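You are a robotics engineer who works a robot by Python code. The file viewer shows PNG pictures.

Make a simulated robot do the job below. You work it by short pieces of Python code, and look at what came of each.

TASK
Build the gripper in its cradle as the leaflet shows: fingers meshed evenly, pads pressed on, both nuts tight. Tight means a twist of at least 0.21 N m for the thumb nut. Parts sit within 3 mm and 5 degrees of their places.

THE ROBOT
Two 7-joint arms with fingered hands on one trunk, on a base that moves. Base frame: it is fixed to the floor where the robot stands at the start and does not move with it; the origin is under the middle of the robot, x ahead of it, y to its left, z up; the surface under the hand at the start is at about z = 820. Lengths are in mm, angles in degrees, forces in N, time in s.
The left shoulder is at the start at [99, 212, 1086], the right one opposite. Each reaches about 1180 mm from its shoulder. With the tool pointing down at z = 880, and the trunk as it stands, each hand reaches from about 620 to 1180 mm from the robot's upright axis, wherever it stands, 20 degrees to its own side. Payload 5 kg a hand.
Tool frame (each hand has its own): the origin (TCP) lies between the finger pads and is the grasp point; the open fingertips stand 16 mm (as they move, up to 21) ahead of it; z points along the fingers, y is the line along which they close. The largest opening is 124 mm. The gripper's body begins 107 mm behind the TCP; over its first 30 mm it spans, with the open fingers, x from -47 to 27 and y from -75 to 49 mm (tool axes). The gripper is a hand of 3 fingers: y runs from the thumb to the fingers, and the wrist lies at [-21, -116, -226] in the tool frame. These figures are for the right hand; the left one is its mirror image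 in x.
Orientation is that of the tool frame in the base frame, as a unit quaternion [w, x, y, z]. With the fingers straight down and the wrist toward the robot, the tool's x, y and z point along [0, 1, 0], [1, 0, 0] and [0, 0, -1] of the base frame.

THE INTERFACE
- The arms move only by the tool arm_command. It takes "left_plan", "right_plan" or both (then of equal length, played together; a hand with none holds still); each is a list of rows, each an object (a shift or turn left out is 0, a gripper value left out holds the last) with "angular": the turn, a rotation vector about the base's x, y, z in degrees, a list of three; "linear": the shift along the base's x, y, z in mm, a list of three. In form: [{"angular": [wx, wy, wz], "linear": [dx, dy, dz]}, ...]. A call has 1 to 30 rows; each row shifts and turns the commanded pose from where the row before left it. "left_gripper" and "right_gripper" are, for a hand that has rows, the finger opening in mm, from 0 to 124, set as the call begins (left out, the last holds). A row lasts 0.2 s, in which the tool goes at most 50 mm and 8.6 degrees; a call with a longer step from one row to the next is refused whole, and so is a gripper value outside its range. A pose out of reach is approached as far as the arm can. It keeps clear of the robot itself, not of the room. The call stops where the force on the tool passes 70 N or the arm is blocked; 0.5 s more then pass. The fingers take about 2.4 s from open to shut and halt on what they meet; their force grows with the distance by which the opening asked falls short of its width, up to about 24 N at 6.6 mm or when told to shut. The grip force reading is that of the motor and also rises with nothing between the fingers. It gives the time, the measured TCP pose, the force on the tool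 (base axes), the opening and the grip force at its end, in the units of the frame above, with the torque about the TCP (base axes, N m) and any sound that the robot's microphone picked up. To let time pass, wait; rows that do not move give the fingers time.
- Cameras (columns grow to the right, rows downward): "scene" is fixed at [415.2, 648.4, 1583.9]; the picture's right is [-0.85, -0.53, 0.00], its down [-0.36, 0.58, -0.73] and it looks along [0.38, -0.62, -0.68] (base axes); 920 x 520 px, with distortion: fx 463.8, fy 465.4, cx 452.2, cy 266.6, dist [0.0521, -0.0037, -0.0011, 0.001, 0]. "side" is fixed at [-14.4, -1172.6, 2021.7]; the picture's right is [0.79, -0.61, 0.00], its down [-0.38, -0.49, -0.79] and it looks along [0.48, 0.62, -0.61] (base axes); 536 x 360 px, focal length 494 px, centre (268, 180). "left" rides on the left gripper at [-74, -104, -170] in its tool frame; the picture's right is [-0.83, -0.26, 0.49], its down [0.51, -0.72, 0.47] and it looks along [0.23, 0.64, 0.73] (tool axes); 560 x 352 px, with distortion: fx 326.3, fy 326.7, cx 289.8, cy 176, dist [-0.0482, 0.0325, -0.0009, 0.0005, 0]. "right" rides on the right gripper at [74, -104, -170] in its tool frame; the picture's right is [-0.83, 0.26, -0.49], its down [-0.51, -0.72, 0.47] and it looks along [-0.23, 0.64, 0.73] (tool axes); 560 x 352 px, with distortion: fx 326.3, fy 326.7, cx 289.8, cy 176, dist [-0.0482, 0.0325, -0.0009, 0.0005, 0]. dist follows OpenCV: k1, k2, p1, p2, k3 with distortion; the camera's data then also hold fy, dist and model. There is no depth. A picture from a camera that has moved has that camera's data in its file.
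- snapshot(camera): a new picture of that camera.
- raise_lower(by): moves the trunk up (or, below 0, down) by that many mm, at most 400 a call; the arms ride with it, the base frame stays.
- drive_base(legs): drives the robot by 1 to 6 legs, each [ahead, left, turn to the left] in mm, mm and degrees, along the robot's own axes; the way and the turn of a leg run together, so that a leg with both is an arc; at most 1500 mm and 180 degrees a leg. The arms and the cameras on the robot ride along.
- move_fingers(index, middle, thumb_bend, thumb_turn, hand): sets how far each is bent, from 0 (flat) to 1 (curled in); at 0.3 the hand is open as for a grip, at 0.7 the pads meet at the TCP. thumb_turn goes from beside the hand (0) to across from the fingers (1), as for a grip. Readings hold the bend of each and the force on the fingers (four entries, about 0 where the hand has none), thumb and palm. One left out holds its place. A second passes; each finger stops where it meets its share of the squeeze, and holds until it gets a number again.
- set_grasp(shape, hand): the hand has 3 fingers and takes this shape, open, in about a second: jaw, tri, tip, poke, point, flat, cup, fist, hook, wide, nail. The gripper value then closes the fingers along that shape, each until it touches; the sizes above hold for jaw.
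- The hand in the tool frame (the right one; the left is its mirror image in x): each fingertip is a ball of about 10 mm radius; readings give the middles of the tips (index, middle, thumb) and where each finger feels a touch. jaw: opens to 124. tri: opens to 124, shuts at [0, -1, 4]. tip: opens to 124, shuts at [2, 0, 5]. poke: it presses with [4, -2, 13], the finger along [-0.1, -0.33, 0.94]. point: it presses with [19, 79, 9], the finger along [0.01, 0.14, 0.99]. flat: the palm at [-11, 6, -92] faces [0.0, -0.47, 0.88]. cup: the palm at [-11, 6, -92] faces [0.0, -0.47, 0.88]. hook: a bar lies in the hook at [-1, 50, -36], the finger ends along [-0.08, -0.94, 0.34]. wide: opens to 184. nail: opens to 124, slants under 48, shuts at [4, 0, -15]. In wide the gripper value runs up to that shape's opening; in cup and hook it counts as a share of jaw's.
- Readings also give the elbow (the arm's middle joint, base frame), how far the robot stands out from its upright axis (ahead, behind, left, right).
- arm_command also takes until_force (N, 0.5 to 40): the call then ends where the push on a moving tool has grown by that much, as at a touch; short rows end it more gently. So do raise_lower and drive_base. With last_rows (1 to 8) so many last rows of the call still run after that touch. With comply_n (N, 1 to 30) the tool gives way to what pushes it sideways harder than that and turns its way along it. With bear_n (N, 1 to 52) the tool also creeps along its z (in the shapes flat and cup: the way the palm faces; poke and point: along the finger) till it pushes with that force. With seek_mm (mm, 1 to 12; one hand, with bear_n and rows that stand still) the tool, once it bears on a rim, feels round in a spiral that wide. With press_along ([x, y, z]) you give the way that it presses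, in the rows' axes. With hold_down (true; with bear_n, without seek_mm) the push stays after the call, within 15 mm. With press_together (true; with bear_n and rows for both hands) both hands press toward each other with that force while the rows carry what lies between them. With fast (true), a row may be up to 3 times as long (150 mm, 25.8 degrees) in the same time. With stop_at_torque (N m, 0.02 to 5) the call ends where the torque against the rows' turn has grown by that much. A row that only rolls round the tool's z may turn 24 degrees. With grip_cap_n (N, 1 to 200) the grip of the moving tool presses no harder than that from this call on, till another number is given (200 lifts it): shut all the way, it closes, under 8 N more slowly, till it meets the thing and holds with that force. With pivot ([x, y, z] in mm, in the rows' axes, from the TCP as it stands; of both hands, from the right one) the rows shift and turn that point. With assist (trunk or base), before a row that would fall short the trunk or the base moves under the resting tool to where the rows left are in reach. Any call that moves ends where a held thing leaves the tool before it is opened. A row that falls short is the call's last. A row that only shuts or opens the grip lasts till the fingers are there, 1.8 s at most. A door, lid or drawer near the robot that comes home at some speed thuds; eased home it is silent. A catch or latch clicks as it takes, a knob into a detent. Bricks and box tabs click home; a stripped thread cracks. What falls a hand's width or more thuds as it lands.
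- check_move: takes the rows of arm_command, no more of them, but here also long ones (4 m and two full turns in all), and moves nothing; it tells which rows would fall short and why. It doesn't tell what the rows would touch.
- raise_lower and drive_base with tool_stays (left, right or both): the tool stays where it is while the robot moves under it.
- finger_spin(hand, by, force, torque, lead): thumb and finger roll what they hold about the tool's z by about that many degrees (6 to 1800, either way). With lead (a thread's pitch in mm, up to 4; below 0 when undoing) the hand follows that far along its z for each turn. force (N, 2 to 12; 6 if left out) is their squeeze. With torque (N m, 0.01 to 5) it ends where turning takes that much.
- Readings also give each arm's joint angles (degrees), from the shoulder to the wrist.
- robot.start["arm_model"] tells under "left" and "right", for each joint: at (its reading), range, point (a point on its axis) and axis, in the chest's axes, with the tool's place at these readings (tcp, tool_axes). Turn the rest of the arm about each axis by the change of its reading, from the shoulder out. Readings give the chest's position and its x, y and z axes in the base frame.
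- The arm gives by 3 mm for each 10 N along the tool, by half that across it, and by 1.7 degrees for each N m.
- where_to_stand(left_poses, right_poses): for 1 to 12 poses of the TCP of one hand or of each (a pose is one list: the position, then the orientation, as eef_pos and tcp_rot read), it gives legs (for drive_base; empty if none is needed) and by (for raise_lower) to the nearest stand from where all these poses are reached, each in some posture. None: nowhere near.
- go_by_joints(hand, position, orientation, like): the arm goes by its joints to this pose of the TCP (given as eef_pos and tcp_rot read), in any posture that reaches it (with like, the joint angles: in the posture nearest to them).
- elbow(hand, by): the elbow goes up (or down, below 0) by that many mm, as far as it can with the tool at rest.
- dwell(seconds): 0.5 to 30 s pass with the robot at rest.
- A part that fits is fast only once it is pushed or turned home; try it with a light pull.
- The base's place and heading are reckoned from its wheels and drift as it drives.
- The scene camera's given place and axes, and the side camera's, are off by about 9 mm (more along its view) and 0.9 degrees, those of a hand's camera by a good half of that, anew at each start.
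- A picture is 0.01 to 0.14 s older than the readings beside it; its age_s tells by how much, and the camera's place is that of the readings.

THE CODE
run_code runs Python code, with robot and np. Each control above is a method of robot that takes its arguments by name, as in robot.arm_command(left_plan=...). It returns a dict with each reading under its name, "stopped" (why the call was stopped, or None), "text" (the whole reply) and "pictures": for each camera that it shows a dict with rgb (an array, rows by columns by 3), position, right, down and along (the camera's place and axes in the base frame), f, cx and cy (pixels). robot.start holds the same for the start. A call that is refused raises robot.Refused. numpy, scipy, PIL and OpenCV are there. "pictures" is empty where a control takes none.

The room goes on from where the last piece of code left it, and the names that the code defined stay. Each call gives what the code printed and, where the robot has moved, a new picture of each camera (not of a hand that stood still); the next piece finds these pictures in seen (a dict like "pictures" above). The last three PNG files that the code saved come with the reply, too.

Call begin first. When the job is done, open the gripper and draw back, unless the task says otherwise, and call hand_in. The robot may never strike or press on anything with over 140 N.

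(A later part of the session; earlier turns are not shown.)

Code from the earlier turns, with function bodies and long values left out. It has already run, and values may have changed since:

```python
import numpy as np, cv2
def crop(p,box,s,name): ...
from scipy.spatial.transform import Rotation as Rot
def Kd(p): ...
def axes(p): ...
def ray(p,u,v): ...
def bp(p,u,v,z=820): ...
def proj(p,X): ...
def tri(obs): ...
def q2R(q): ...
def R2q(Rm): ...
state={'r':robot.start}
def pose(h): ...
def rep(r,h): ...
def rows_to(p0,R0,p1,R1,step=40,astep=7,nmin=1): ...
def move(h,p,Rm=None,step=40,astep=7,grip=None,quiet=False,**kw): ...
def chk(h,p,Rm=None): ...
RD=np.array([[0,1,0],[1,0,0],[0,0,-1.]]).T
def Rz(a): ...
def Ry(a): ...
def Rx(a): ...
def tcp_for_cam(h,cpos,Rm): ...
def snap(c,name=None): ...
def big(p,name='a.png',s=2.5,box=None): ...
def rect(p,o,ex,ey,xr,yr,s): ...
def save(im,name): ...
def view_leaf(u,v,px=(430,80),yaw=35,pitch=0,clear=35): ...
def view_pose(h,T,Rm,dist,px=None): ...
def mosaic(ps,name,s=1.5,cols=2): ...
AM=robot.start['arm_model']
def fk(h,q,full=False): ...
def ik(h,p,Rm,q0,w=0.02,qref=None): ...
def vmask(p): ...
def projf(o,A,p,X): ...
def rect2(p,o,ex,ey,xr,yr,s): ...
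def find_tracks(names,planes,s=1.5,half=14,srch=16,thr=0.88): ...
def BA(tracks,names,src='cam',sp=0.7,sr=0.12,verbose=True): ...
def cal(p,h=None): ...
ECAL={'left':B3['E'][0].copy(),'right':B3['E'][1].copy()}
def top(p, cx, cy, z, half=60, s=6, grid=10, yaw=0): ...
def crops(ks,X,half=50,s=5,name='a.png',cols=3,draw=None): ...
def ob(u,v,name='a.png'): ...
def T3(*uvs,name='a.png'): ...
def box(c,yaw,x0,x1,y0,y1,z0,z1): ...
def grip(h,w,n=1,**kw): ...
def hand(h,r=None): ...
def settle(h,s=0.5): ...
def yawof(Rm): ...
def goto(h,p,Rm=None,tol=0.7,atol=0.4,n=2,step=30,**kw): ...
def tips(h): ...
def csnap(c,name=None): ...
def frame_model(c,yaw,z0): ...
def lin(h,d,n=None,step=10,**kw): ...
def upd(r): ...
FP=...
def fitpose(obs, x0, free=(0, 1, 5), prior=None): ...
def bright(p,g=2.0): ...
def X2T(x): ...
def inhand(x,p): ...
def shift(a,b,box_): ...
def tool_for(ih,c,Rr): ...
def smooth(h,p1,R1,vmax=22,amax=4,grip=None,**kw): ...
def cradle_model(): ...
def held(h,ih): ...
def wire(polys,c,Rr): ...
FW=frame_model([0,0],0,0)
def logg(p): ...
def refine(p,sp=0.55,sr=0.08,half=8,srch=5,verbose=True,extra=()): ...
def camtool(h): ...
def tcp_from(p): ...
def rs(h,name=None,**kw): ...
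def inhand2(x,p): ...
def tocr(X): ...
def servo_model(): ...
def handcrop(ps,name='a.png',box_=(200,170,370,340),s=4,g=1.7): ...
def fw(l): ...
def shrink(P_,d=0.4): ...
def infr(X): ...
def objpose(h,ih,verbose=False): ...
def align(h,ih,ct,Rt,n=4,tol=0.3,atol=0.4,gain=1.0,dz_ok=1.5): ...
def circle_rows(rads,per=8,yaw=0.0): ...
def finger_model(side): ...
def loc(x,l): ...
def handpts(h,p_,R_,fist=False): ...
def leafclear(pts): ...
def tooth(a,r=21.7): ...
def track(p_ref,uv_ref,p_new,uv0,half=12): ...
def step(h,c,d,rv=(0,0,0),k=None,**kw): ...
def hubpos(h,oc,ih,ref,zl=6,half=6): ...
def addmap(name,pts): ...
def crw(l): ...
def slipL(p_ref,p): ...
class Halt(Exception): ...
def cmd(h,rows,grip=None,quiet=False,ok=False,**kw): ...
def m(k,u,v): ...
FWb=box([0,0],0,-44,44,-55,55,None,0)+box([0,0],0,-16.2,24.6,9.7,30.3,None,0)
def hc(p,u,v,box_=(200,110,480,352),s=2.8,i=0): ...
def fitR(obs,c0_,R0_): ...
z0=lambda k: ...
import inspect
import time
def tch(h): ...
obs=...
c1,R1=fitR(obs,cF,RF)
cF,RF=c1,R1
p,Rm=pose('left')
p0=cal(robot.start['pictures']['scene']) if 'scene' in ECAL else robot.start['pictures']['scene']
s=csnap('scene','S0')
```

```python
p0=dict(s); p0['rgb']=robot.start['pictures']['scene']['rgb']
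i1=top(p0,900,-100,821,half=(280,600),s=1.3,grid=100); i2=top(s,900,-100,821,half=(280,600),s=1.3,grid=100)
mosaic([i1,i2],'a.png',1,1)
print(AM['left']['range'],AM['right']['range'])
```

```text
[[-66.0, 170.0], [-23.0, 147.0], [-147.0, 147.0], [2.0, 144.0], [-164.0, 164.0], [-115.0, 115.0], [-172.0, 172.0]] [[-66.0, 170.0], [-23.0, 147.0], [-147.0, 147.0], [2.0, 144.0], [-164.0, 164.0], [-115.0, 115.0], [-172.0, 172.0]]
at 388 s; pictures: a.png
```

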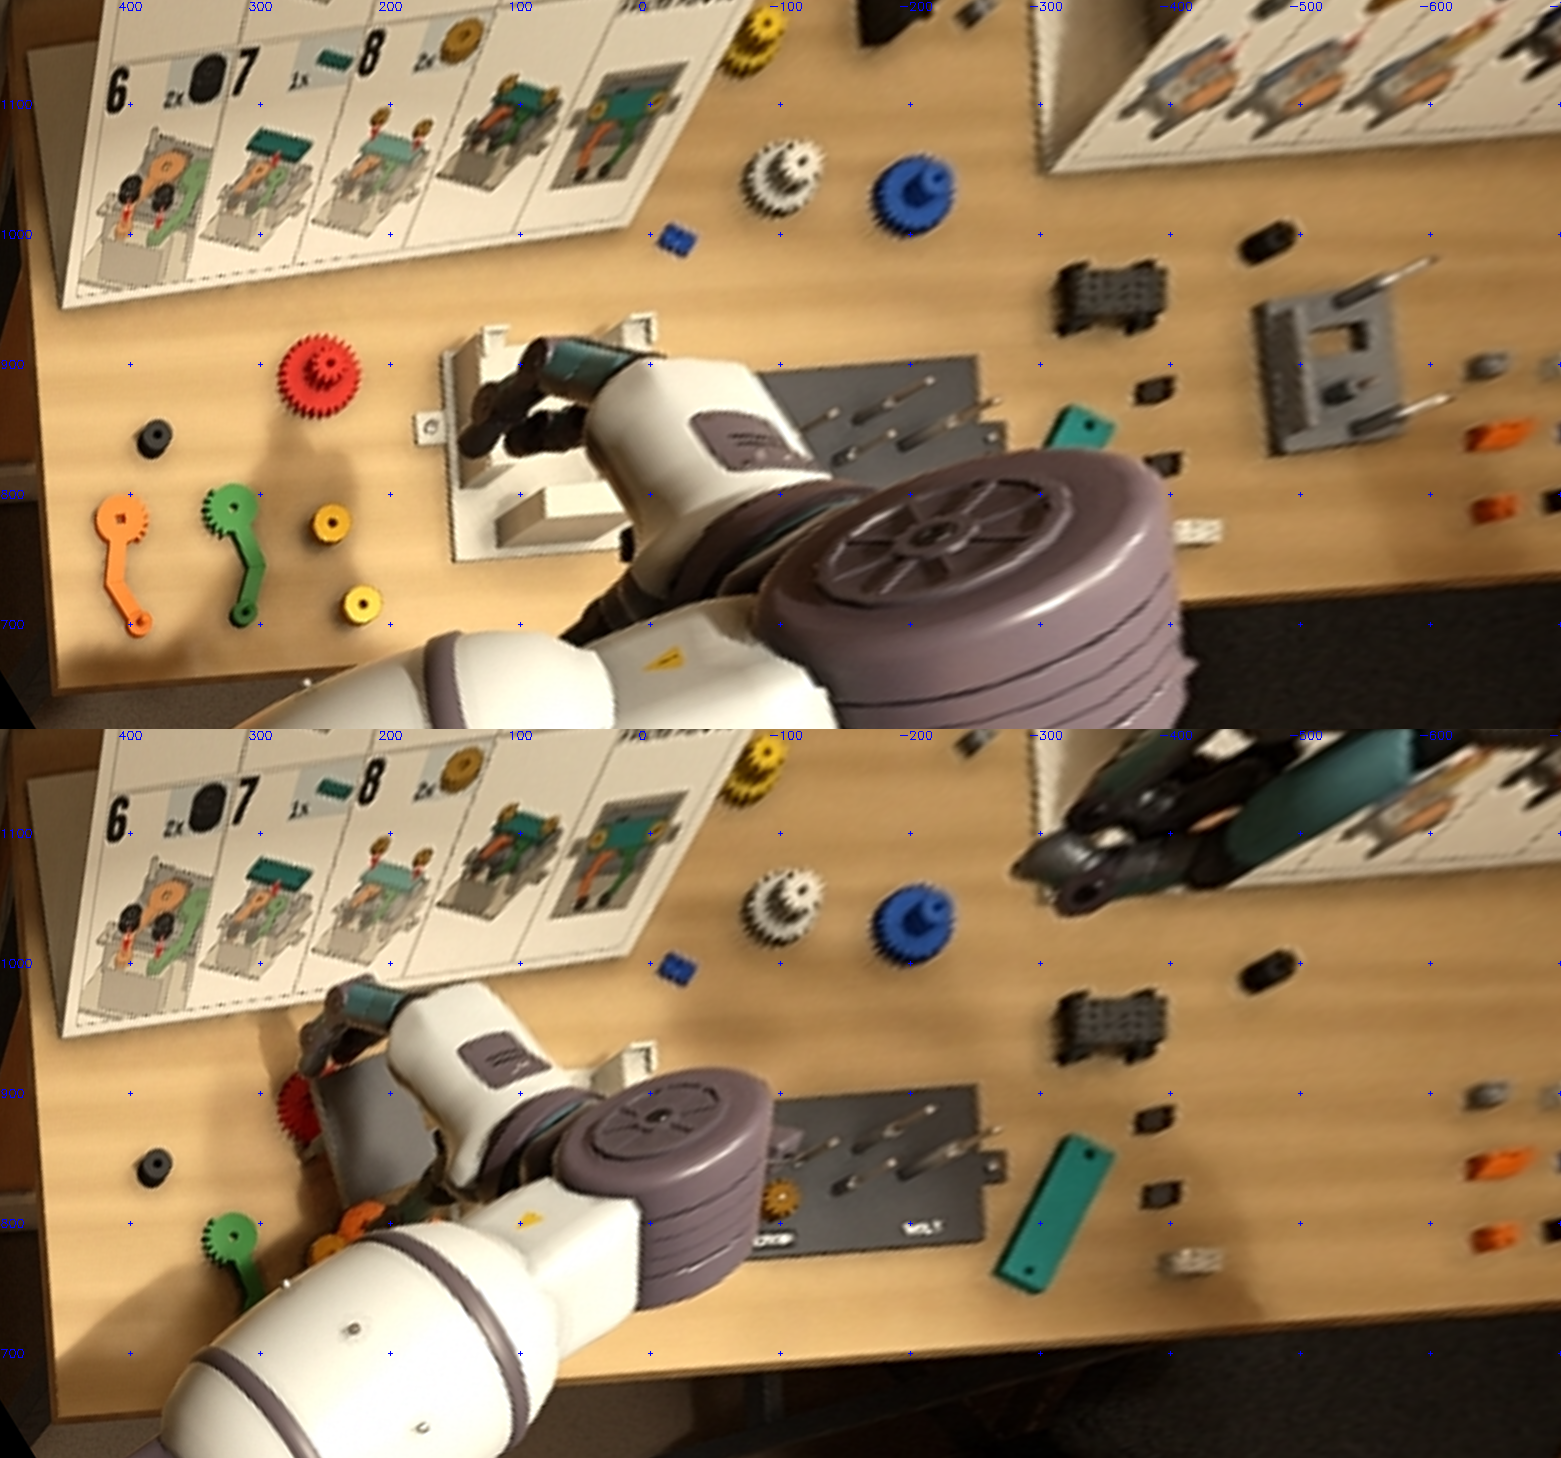

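```python
qL=np.array(state['r']['left_joint angles']);qR=np.array(state['r']['right_joint angles'])
def margin(h,q):
    rg=np.array(AM[h]['range']);return np.minimum(q-rg[:,0],rg[:,1]-q).min()
def follow(h,q,p0,R0,p1,R1,n=8):
    rv=Rot.from_matrix(R1@R0.T).as_rotvec();m=999;e=0
    for t in np.linspace(0,1,n+1)[1:]:
        q,er=ik(h,p0+(p1-p0)*t,Rot.from_rotvec(rv*t).as_matrix()@R0,q)
        m=min(m,margin(h,q));e=max(e,er)
    return q,m,e
pl,Rl=pose('left');pr,Rr_=pose('right')
import itertools
t0=time.time()
pc=np.array([832,108,900.]);Rc=Rz(93.8)@RD
qRc,m,e=follow('right',qR,pr,Rr_,pc,Rc);print('cradle',qRc,m,e)
res=[]
for ps,th,ph in itertools.product((-15,0,15),(75,90,105),(-90,-60,-30,0)):
    P=np.array([780,100,1030.])
    RH=Rz(ps)@Rx(th)@Rz(ph)
    RR=RH@Rz(90)@RD;RL=RH@Rx(180)@RD
    q1,m1,e1=follow('left',qL,pl,Rl,P,RL,5);q2,m2,e2=follow('right',qRc,pc,Rc,P,RR,5)
    res.append((min(m1,m2),ps,th,ph,e1,e2,q1,q2))
res.sort(key=lambda r:-r[0]+10*(r[4]+r[5]))
for r in res[:14]: print(round(r[0]),r[1:4],round(r[4],1),round(r[5],1),r[6].round(),r[7].round())
print(time.time()-t0)
```

```text
cradle [114.6  15.4 -63.5  71.1  95.9 -80.2 -42. ] 34.84542891185116 0.0011486378241344869
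32 (0, 75, -30) 0.0 0.0 [ 72.  45. -25. 110.  97. -39.  91.] [ 79.  22. -32.  99. 115. -32. -27.]
32 (-15, 75, 0) 0.0 0.0 [ 69.  33. -17.  99. 120. -45.  39.] [ 75.  17. -25. 100. 116. -38. -59.]
32 (-15, 75, -30) 0.0 0.0 [ 76.  39. -23.  99. 113. -56.  73.] [ 74.  22. -32. 109.  76. -21.   4.]
30 (0, 90, -30) 0.0 0.0 [ 80.  48. -29. 111.  88. -50.  96.] [ 70.  12. -23.  96. 126. -35. -41.]
30 (0, 75, 0) 0.0 0.0 [ 65.  39. -21. 110. 104. -25.  53.] [ 80.  14. -25.  88. 128. -56. -65.]
30 (-15, 90, -30) 0.0 0.0 [ 83.  43. -28. 100. 105. -62.  76.] [ 66.  13. -25. 105. 111. -18. -36.]
29 (0, 90, 0) 0.0 0.0 [ 74.  48. -29. 111.  95. -28.  62.] [ 74.   6. -18.  85. 135. -58. -75.]
28 (-15, 90, 0) 0.0 0.0 [ 75.  40. -23. 100. 114. -48.  41.] [ 68.   5. -16.  96. 125. -44. -76.]
26 (15, 75, -60) 0.0 0.0 [ 74.  45. -23. 115.  83. -53. 134.] [ 88.  29. -43.  97. 113. -33.   9.]
25 (0, 75, -60) 0.0 0.0 [ 79.  43. -24. 105. 103. -62. 113.] [ 80.  26. -35. 108.  71. -30.  42.]
25 (15, 75, 0) 0.0 0.0 [ 62.  41. -23. 118.  43. -17. 109.] [ 87.  11. -26.  74. 136. -72. -68.]
24 (15, 75, -30) 0.0 0.0 [ 68.  45. -24. 120.  62. -35. 123.] [ 83.  18. -30.  87. 128. -51. -36.]
24 (-15, 75, -60) 0.0 0.0 [ 84.  39. -26.  93. 114. -75.  99.] [ 69.  12. -23. 116.  38. -44.  55.]
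24 (15, 90, -30) 0.0 0.0 [ 77.  48. -28. 120.  62. -49. 123.] [ 76.  11. -24.  85. 136. -50. -42.]
26.019696950912476
at 388 s; pictures: none, as the robot has not moved
```

```python
for r in res[:8]:
    print(r[1:4])
    for h,q in(('left',r[6]),('right',r[7])):
        p,Rt,pts=fk(h,q,True)
        hp=handpts(h,p,Rt)
        print('  ',h,'elbow',pts[3].round(),'wrist',pts[5].round(),'minz',hp[:,2].min().round(),'leaf',leafclear(hp).round(), 'ty',Rt[:,1].round(2))
```

```text
(0, 75, -30)
   left elbow [329. 538. 818.] wrist [ 669.  328. 1010.] minz 926.0 leaf 158.0 ty [ 0.9 -0.1 -0.5]
   right elbow [ 425. -375.  770.] wrist [ 740. -146.  981.] minz 931.0 leaf 224.0 ty [0.5 0.2 0.8]
(-15, 75, 0)
   left elbow [345. 461. 756.] wrist [723. 335. 951.] minz 893.0 leaf 122.0 ty [ 1.  -0.3 -0. ]
   right elbow [ 413. -336.  741.] wrist [ 736. -145.  977.] minz 918.0 leaf 208.0 ty [0.1 0.2 1. ]
(-15, 75, -30)
   left elbow [366. 503. 812.] wrist [ 732.  349. 1010.] minz 926.0 leaf 129.0 ty [ 0.8 -0.3 -0.5]
   right elbow [ 398. -378.  746.] wrist [ 678. -128.  981.] minz 931.0 leaf 229.0 ty [0.5 0.1 0.8]
(0, 90, -30)
   left elbow [351. 555. 863.] wrist [ 669.  326. 1069.] minz 965.0 leaf 178.0 ty [ 0.9  0.  -0.5]
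   right elbow [ 389. -296.  710.] wrist [ 740. -125.  919.] minz 867.0 leaf 224.0 ty [0.5 0.  0.9]
(0, 75, 0)
   left elbow [309. 501. 764.] wrist [664. 312. 951.] minz 893.0 leaf 150.0 ty [ 1.  0. -0.]
   right elbow [ 447. -313.  768.] wrist [ 801. -148.  977.] minz 918.0 leaf 199.0 ty [0.  0.3 1. ]
(-15, 90, -30)
   left elbow [384. 525. 859.] wrist [ 731.  347. 1069.] minz 965.0 leaf 145.0 ty [ 0.8 -0.2 -0.5]
   right elbow [ 359. -305.  690.] wrist [ 683. -108.  919.] minz 867.0 leaf 227.0 ty [ 0.5 -0.1  0.9]
(0, 90, 0)
   left elbow [326. 556. 840.] wrist [ 664.  326. 1009.] minz 949.0 leaf 168.0 ty [ 1.  0. -0.]
   right elbow [ 419. -250.  727.] wrist [ 801. -125.  914.] minz 854.0 leaf 194.0 ty [0. 0. 1.]
(-15, 90, 0)
   left elbow [362. 506. 811.] wrist [ 727.  348. 1009.] minz 949.0 leaf 137.0 ty [ 1.  -0.3 -0. ]
   right elbow [ 378. -247.  694.] wrist [ 742. -123.  914.] minz 854.0 leaf 199.0 ty [0. 0. 1.]
at 388 s; pictures: none, as the robot has not moved
```

```python
RLp=RF@np.array([[0,1,0],[-1,0,0],[0,0,1.]])
pLp=cF+RF@np.array([0,-2,-2.5])
p,Rm=pose('left')
smooth('left',cF+RF@np.array([0,-30,-2.5]),RLp,vmax=3,amax=1,quiet=True)
smooth('left',pLp,RLp,vmax=5,amax=1,quiet=True)
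goto('left',pLp,RLp,n=2)
print(tch('left'))
a=rs('left','L0'); b=rs('right','R0')
print(tcp_from(a),pLp)
crops(['L0','R0'],cF,half=110,s=3,name='a.png',cols=2,draw=wire(FWb,cF,RF))
```

```text
left at [832.4 230.9 872.2] err [ 0.72 -0.38 -0.29] aerr [-0.19 -0.22 -0.03] F [ 0.8 -0.1  0. ] it 2
None
refine left 99 pts med 0.3 [-0.54  0.15  1.14 -0.02 -0.06  0.04]
refine right 142 pts med 0.17 [-0.19 -0.18 -0.25 -0.05 -0.05 -0.02]
(array([833.6, 232.8, 872.6]), array([[-0.4,  0.9,  0.1],
       [ 0.9,  0.4,  0. ],
       [ 0. ,  0.1, -1. ]])) [831.7 231.3 872.5]
at 395 s; pictures: scene, left, side, a.png
```

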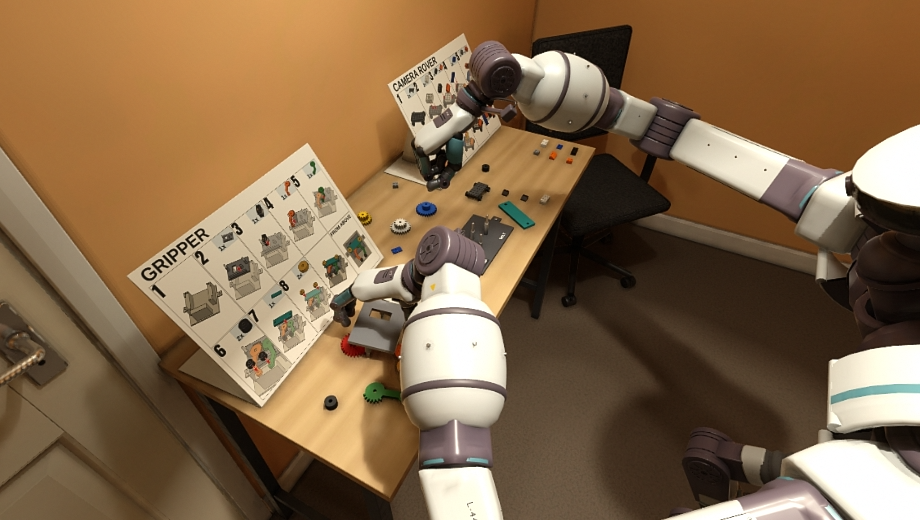

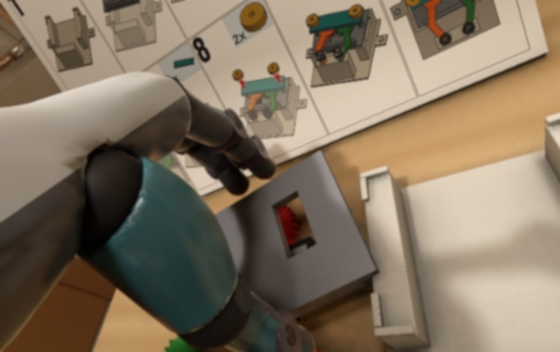

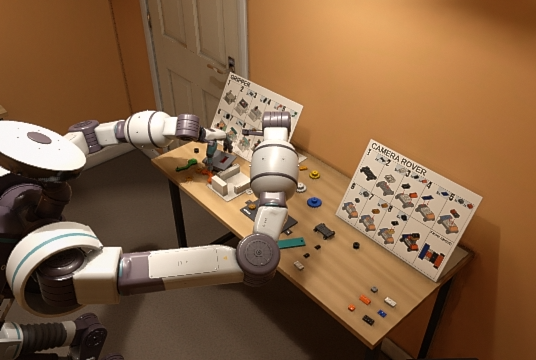

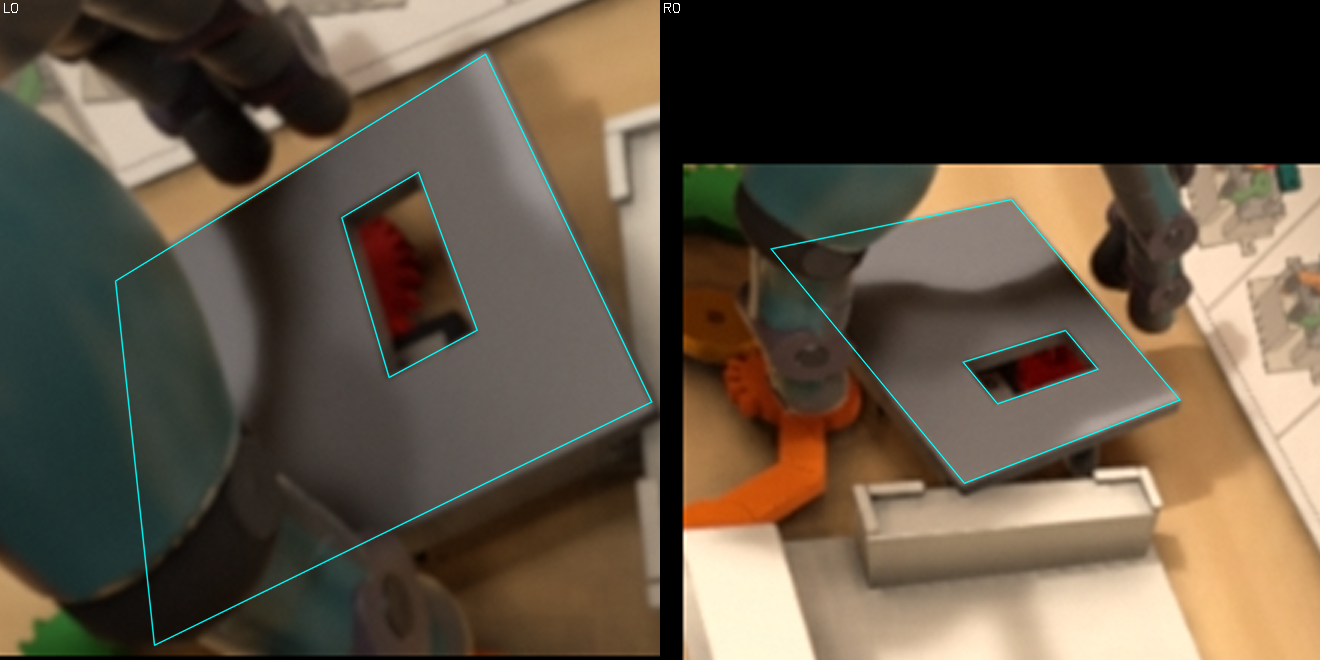

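```python
r=grip('left',92,n=2,grip_cap_n=5); hand('left')
r=grip('left',0,n=4,grip_cap_n=5); hand('left')
r=settle('left');hand('left');print(r['left_mean force'])
```

```text
tri w 92.2 gf 0.1 tips [[-11.6, 55.6, 4.7], [12.8, 56.7, 4.7], [0.1, -56.4, 4.1]] ff [0.0, 0.1, 0.0, 0.1, 0.0, 0.0] bend [0.4, 0.4, 0.4, 0.99] {}
tri w 83.1 gf 4.9 tips [[-11.4, 51.6, 5.0], [13.1, 51.8, 4.8], [0.4, -54.5, 2.9]] ff [2.7, 2.7, 0.0, 0.0, 5.3, 0.0] bend [0.43, 0.43, 0.44, 0.99] {'left_touch': [[-11.6, 43.8, 5.1], [13.1, 43.3, 5.6], [0.1, -45.0, 2.1]]}
tri w 82.8 gf 5.2 tips [[-11.4, 51.6, 5.0], [13.1, 51.8, 4.8], [0.4, -54.5, 2.9]] ff [2.4, 2.7, 0.1, 0.0, 5.2, 0.0] bend [0.43, 0.43, 0.44, 0.99] {'left_touch': [[-12.1, 44.1, 5.5], [12.9, 44.5, 5.3], [0.7, -45.3, 2.6]]}
[0.03, 0.05, -0.05]
at 398 s; pictures: scene, left, side
```

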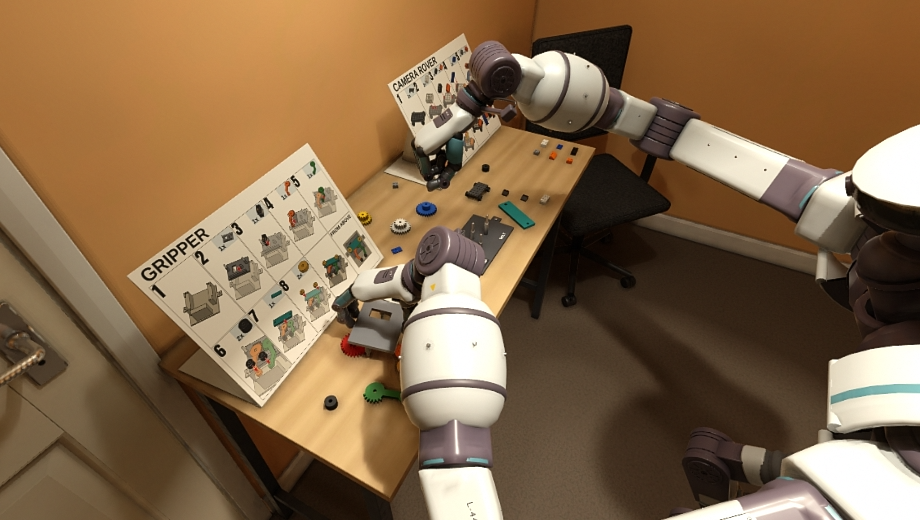

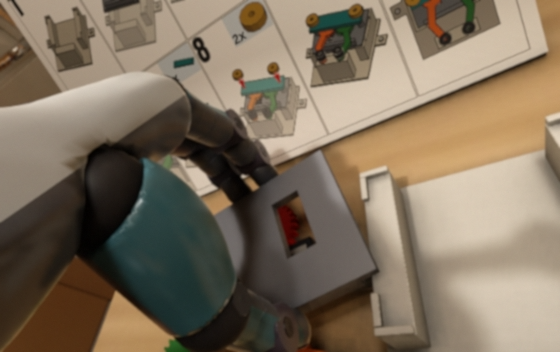

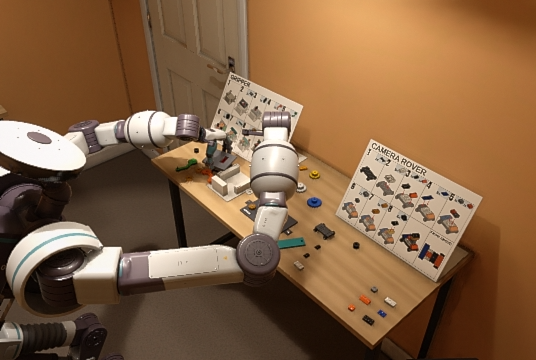

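```python
r=grip('left',0,n=3,grip_cap_n=10); r=settle('left');hand('left');print(r['left_mean force'])
for i in range(3):
    r=lin('left',[0,0,4],n=2,quiet=True); r=settle('left')
    print(pose('left')[0],r['left_mean force'],tch('left'),r['left_finger forces'])
a=rs('left','L0'); b=rs('right','R0')
p,Rm=tcp_from(a)
IHc,IHR=RLp.T@(cF-pLp),RLp.T@RF
crops(['L0','R0'],p+Rm@IHc,half=110,s=3,name='a.png',cols=2,draw=wire(FWb,p+Rm@IHc,Rm@IHR))
```

```text
tri w 85.9 gf 9.9 tips [[-12.5, 50.9, 5.1], [12.3, 50.5, 5.5], [-0.2, -52.4, 3.5]] ff [4.5, 5.1, 0.0, 0.0, 9.5, 0.0] bend [0.43, 0.43, 0.42, 0.99] {'left_touch': [[-12.3, 44.1, 5.8], [12.4, 43.7, 4.9], [0.2, -45.1, 4.2]]}
[-0.1, -0.36, -0.36]
[832.5 231.5 876.8] [0.14, 0.32, -0.8] [[-12.3, 44.1, 5.3], [13.4, 44.1, 5.1], [-0.4, -45.5, 4.2]] [4.5, 5.0, 0.0, 0.0, 9.6, 0.0]
[832.2 230.3 880.3] [-0.37, -0.01, -1.25] [[-12.2, 44.8, 4.5], [13.7, 43.9, 5.0], [-0.4, -44.9, 4.0]] [4.5, 5.0, 0.0, 0.0, 9.6, 0.0]
[833.  231.6 883.7] [-0.08, -0.1, -0.68] [[-11.8, 44.1, 4.8], [13.3, 44.7, 3.7], [-0.1, -45.4, 4.1]] [4.5, 5.0, 0.0, 0.1, 9.5, 0.0]
refine left 108 pts med 0.27 [ 0.68  0.14  0.17 -0.05 -0.05  0.02]
refine right 140 pts med 0.17 [-0.19 -0.17 -0.28 -0.05 -0.04 -0.02]
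at 403 s; pictures: scene, left, side, a.png
```

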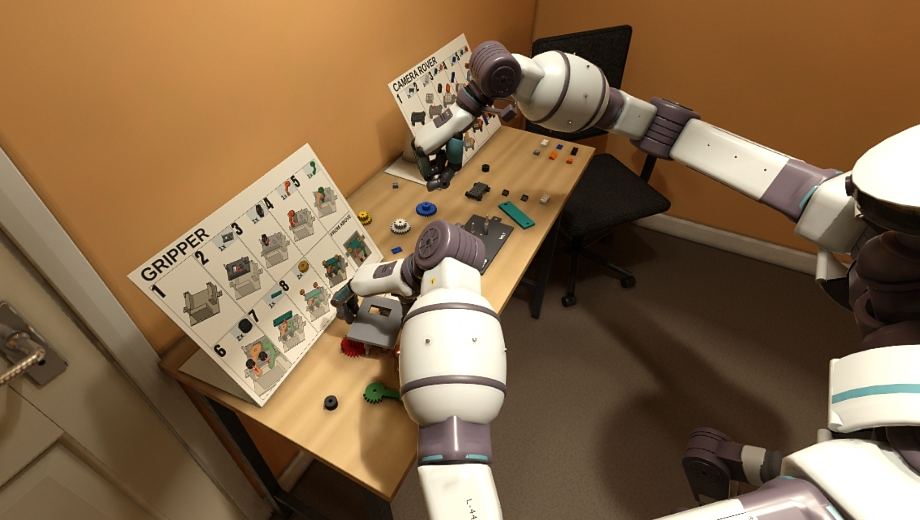

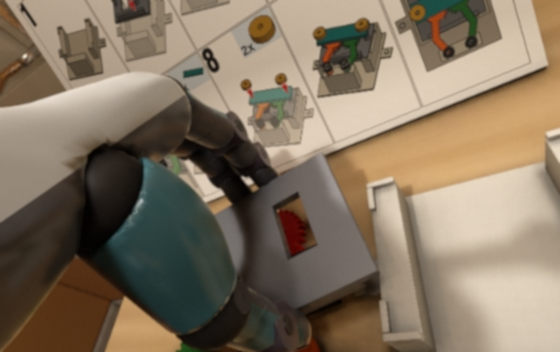

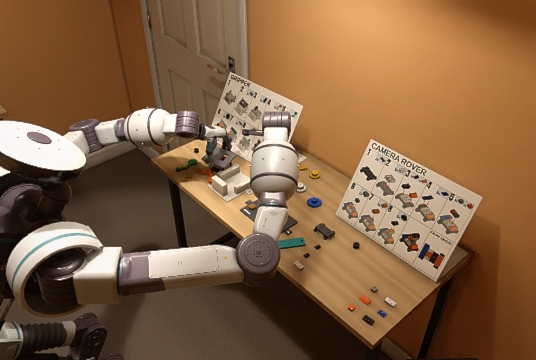

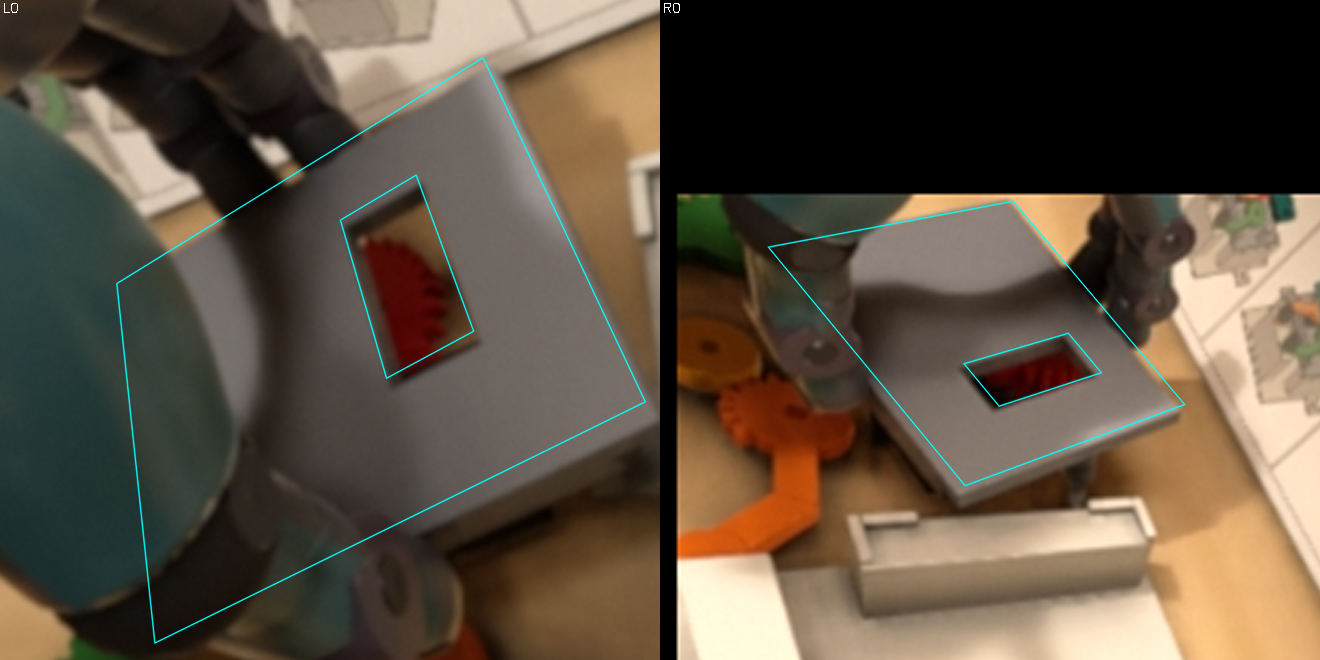

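```python
a0=csnap('left')
r=lin('left',[0,0,20],n=5,quiet=True); r=settle('left',1)
print(pose('left')[0],r['left_mean force'],tch('left'),r['left_finger forces'])
r=lin('left',[0,0,30],n=5,quiet=True); r=settle('left',2)
print(pose('left')[0],r['left_mean force'],tch('left'),r['left_finger forces'])
a=rs('left','L0'); b=rs('right','R0')
p,Rm=tcp_from(a)
crops(['L0'],p+Rm@IHc,half=110,s=3,name='a.png',cols=2,draw=wire(FWb,p+Rm@IHc,Rm@IHR))
crops(['L0','R0'],[810,230,830],half=110,s=3,name='b.png',cols=2)
```

```text
[832.3 230.9 904.1] [0.09, 0.05, -1.23] [[-12.7, 44.0, 5.7], [11.8, 44.2, 4.7], [0.0, -44.4, 3.8]] [4.9, 4.8, 0.1, 0.0, 10.1, 0.0]
[832.5 230.7 934.3] [-0.01, 0.02, -0.99] [[-12.5, 43.6, 5.1], [12.5, 44.1, 5.3], [-0.8, -44.3, 3.7]] [4.9, 5.1, 0.1, 0.0, 10.3, 0.0]
refine left 126 pts med 0.22 [ 0.12 -0.49 -0.18 -0.01  0.    0.02]
refine right 137 pts med 0.18 [-0.11 -0.17 -0.28 -0.04 -0.03 -0.02]
at 409 s; pictures: scene, left, side, a.png, b.png
```

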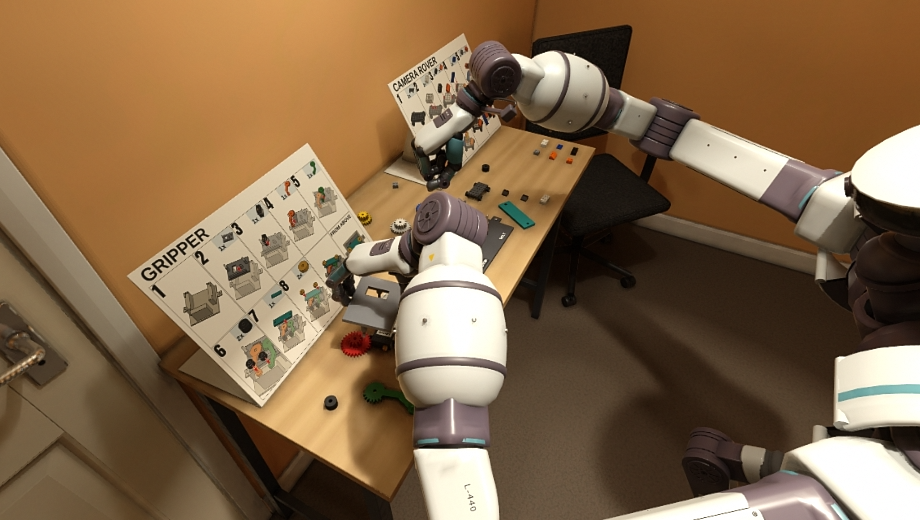

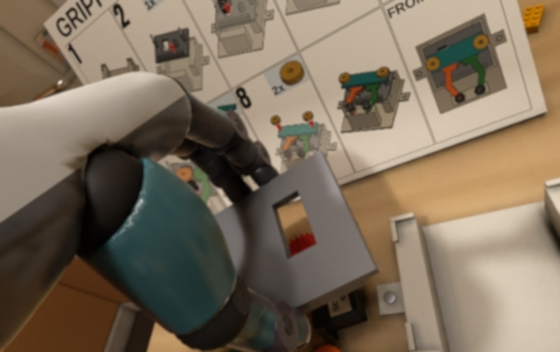

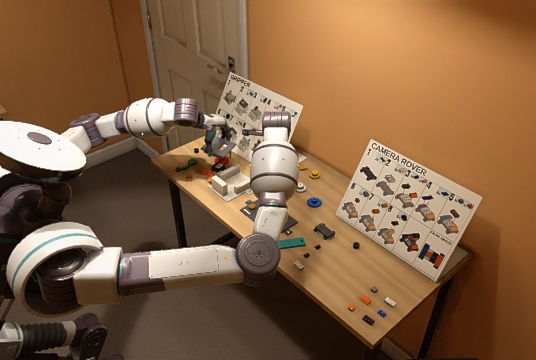

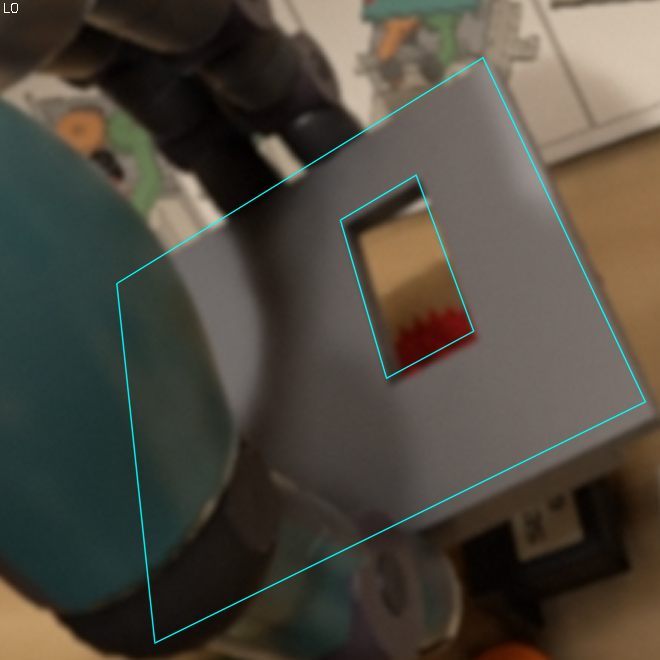

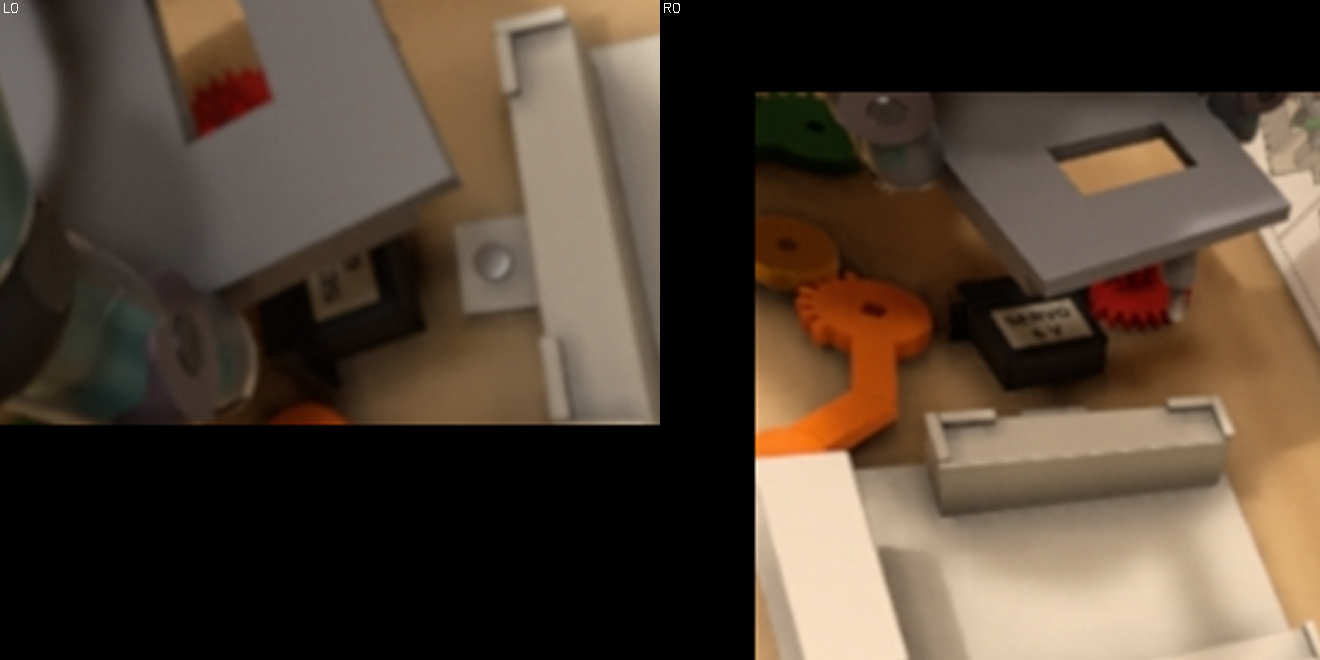

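```python
PH=np.array([780,100,1050.]);RH=Rx(80)@Rz(-30)
RRh=RH@Rz(90)@RD; RLh=RH@Rx(180)@RD
pRs=PH+RH@np.array([0,0,125.])
def armclear(h,q=None):
    q=np.array(state['r'][h+'_joint angles']) if q is None else q
    p,Rt,pts=fk(h,q,True);e,w=pts[3],pts[5]
    s=e+np.linspace(0,1,20)[:,None]*(w-e)
    edge=650+ (470-s[:,1])*0.035
    d=np.hypot(np.maximum(0,edge-s[:,0]),np.maximum(0,s[:,2]-820))
    return d.min().round(),e.round(),w.round(),handpts(h,p,Rt)[:,2].min().round()
def slerp(R0,R1,t): return Rot.from_rotvec(Rot.from_matrix(R1@R0.T).as_rotvec()*t).as_matrix()@R0
print(pRs)
smooth('right',[800,-70,1040],Rz(80)@RD,vmax=25,amax=5)
print(armclear('right'),state['r']['right_joint angles'])
r=chk('right',pRs,RRh)
```

```text
[ 780.   -23.1 1071.7]
t 411.4 stop None pos [ 799.9  -72.3 1041.2] F [ 0.3 -0.1  0.2] T [0.01, -0.01, -0.02] w 0.0 gf 0.2 
(np.float64(291.0), array([ 514., -452., 1057.]), array([ 801., -188., 1267.]), np.float64(1054.0)) [119.7, 33.7, -56.6, 85.4, 99.8, -86.7, -27.7]
every row is in reach
right fingertips at the last pose, as now bent (base frame): [[770.0, -90.0, 1082.0], [788.0, -93.0, 1069.0], [766.0, -39.0, 1106.0]]
at 411 s; pictures: scene, right, side
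```

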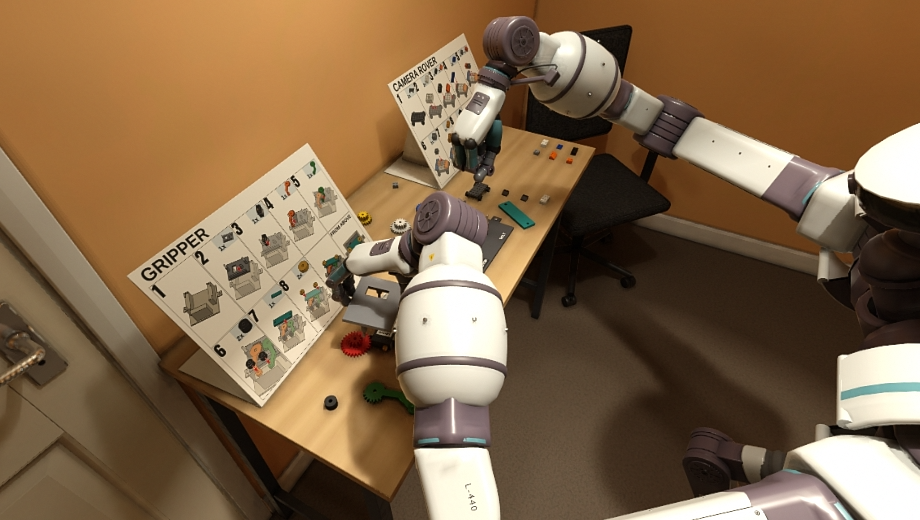

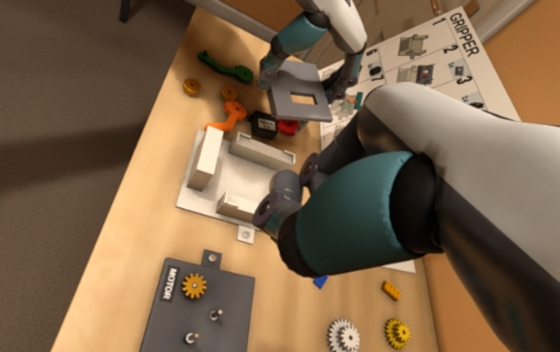

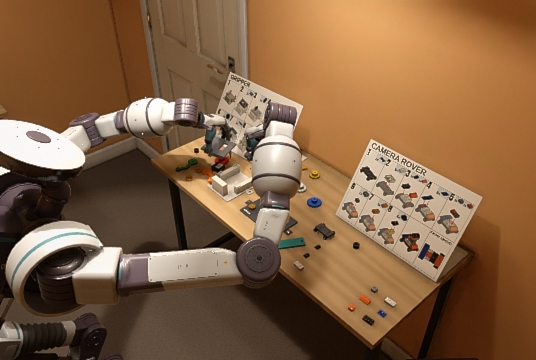

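```python
p0_,R0_=pose('right')
for t in (0.35,0.7,1.0):
    smooth('right',p0_+(pRs+[0,-15,0]-p0_)*t,slerp(R0_,RRh,t),vmax=20,amax=4,quiet=True)
    c_=armclear('right');print(c_,state['r']['right_joint angles'],state['r']['chest position'])
    if c_[0]<120: break
else:
    r=upd(robot.set_grasp(shape='tri',hand='right')); r=grip('right',124,n=3); hand('right')
print(tch('left'))
```

```text
(np.float64(247.0), array([ 477., -489.,  978.]), array([ 792., -268., 1198.]), np.float64(1028.0)) [107.2, 38.4, -45.2, 89.5, 111.6, -70.0, -25.3] [83.3, 0.3, 1094.7]
(np.float64(184.0), array([ 434., -491.,  882.]), array([ 771., -298., 1094.]), np.float64(1002.0)) [90.9, 38.2, -33.7, 94.7, 122.6, -52.0, -27.5] [84.0, 0.4, 1094.1]
(np.float64(120.0), array([ 392., -446.,  782.]), array([ 740., -279., 1000.]), np.float64(949.0)) [75.9, 31.0, -22.7, 99.8, 130.9, -38.0, -32.2] [84.2, 0.5, 1094.0]
tri w 116.7 gf 0.0 tips [[12.7, 70.5, 4.2], [-12.5, 70.7, 4.7], [0.5, -71.4, 2.0]] ff [0.1, 0.0, 0.0, 0.1, 0.1, 0.1] bend [0.3, 0.3, 0.34, 0.98] {}
[[-12.4, 42.9, 5.1], [12.0, 44.1, 4.6], [0.0, -44.7, 4.7]]
at 422 s; pictures: scene, right, side
```

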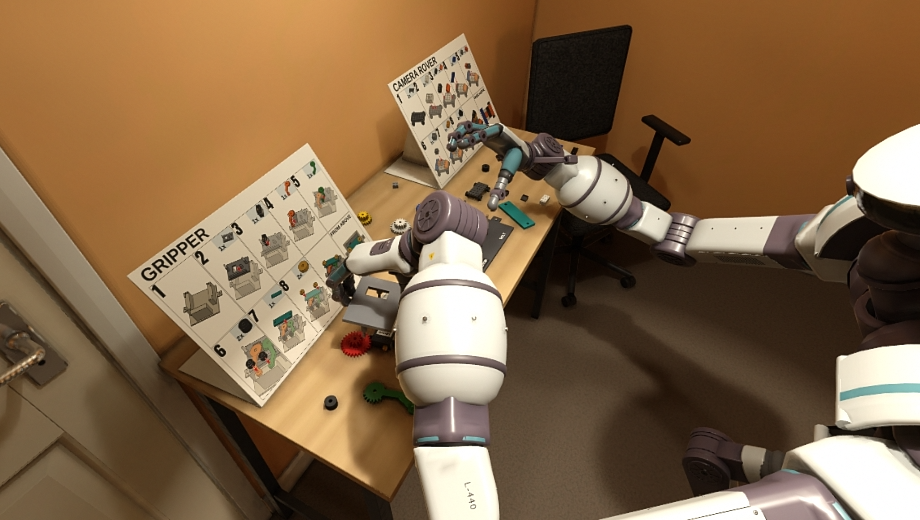

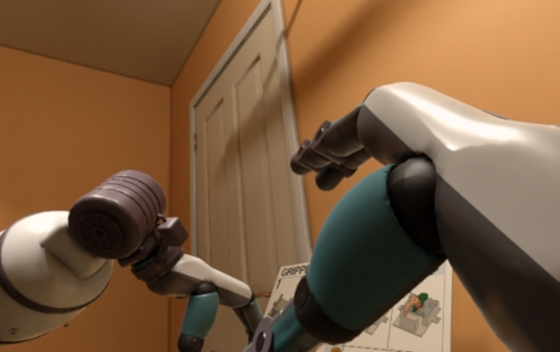

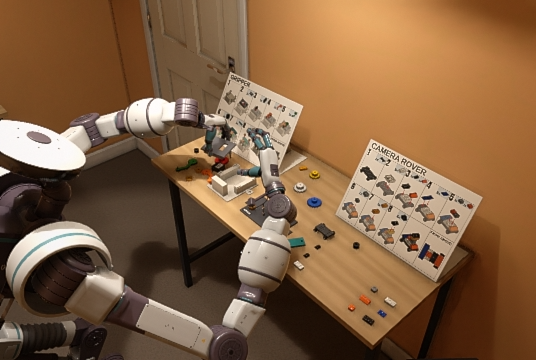

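```python
pLh=PH+RH@np.array([0,-2,-2.5])
p,Rm=pose('left')
smooth('left',[795,215,1000],Rm,vmax=10,amax=3,quiet=True); print(tch('left'))
r=chk('left',pLh,RLh)
p0_,R0_=pose('left')
for t in (0.33,0.66,1.0):
    smooth('left',p0_+(pLh+[0,10,0]-p0_)*t,slerp(R0_,RLh,t),vmax=10,amax=2.5,quiet=True)
    c_=armclear('left');print(c_,state['r']['left_joint angles'],tch('left'),state['r']['left_finger forces'])
    if c_[0]<115 or tch('left') is None or None in tch('left'): break
```

```text
[[-11.8, 44.4, 5.4], [12.1, 44.5, 4.8], [0.1, -45.1, 4.2]]
every row is in reach
left fingertips at the last pose, as now bent (base frame): [[830.0, 95.0, 1036.0], [818.0, 91.0, 1014.0], [733.0, 103.0, 1076.0]]
(np.float64(274.0), array([419., 552., 978.]), array([ 665.,  273., 1219.]), np.float64(999.0)) [103.6, 48.3, -42.1, 110.2, 64.3, -90.5, 80.7] [[-11.6, 43.6, 5.5], [13.0, 43.5, 4.8], [0.7, -44.9, 3.5]] [5.4, 5.5, 0.0, 0.0, 10.8, 0.0]
(np.float64(243.0), array([378., 564., 910.]), array([ 672.,  340., 1155.]), np.float64(980.0)) [89.2, 49.3, -29.5, 109.5, 80.3, -70.8, 89.0] [[-11.5, 44.7, 4.7], [13.1, 43.4, 5.2], [0.1, -45.7, 3.0]] [5.1, 5.3, 0.0, 0.0, 10.2, 0.0]
(np.float64(173.0), array([343., 523., 808.]), array([ 669.,  342., 1047.]), np.float64(956.0)) [72.6, 41.8, -18.4, 110.4, 90.6, -50.1, 94.3] [[-12.5, 43.3, 4.5], [12.9, 43.6, 5.3], [-0.5, -44.7, 3.4]] [5.2, 5.5, 0.0, 0.0, 10.1, 0.0]
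at 440 s; pictures: scene, left, side
```

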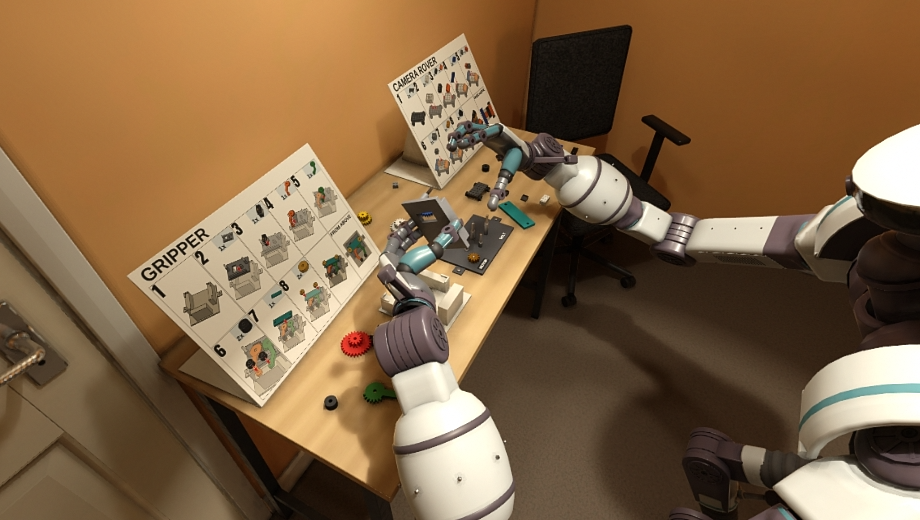

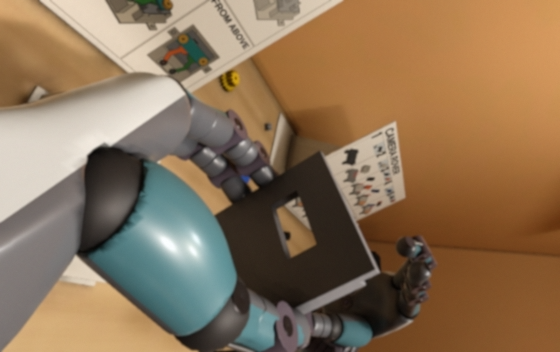

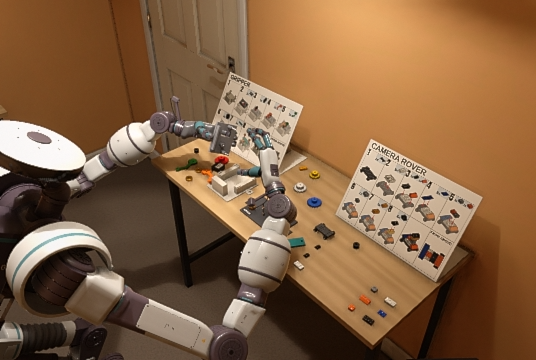

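```python
settle('left')
p,Rm=pose('left');cH,RHn=p+Rm@IHc,Rm@IHR
print(cH,Rot.from_matrix(RHn@RH.T).as_rotvec(degrees=True))
RRh=RHn@Rz(90)@RD
smooth('right',cH+RHn@np.array([-3,0,60.]),RRh,vmax=10,amax=2,quiet=True);settle('right')
print(armclear('right'));hand('right')
a=csnap('left','L0'); b=csnap('right','R0')
crops(['L0','R0'],cH,half=120,s=3,name='a.png',cols=2,draw=wire(FWb,cH,RHn))
crops(['R0'],cH,half=100,s=5,name='b.png',cols=2,draw=wire(FW,cH,RHn))
```

```text
[ 781.9  110.5 1050.7] [ 0.1  0.3 -0. ]
(np.float64(106.0), array([ 416., -403.,  775.]), array([ 740., -189.,  990.]), np.float64(939.0))
tri w 116.7 gf 0.1 tips [[12.7, 70.5, 4.2], [-12.5, 70.7, 4.7], [0.5, -71.4, 2.0]] ff [0.0, 0.0, 0.0, 0.0, 0.0, 0.0] bend [0.3, 0.3, 0.34, 0.98] {}
at 446 s; pictures: scene, right, side, a.png, b.png
```

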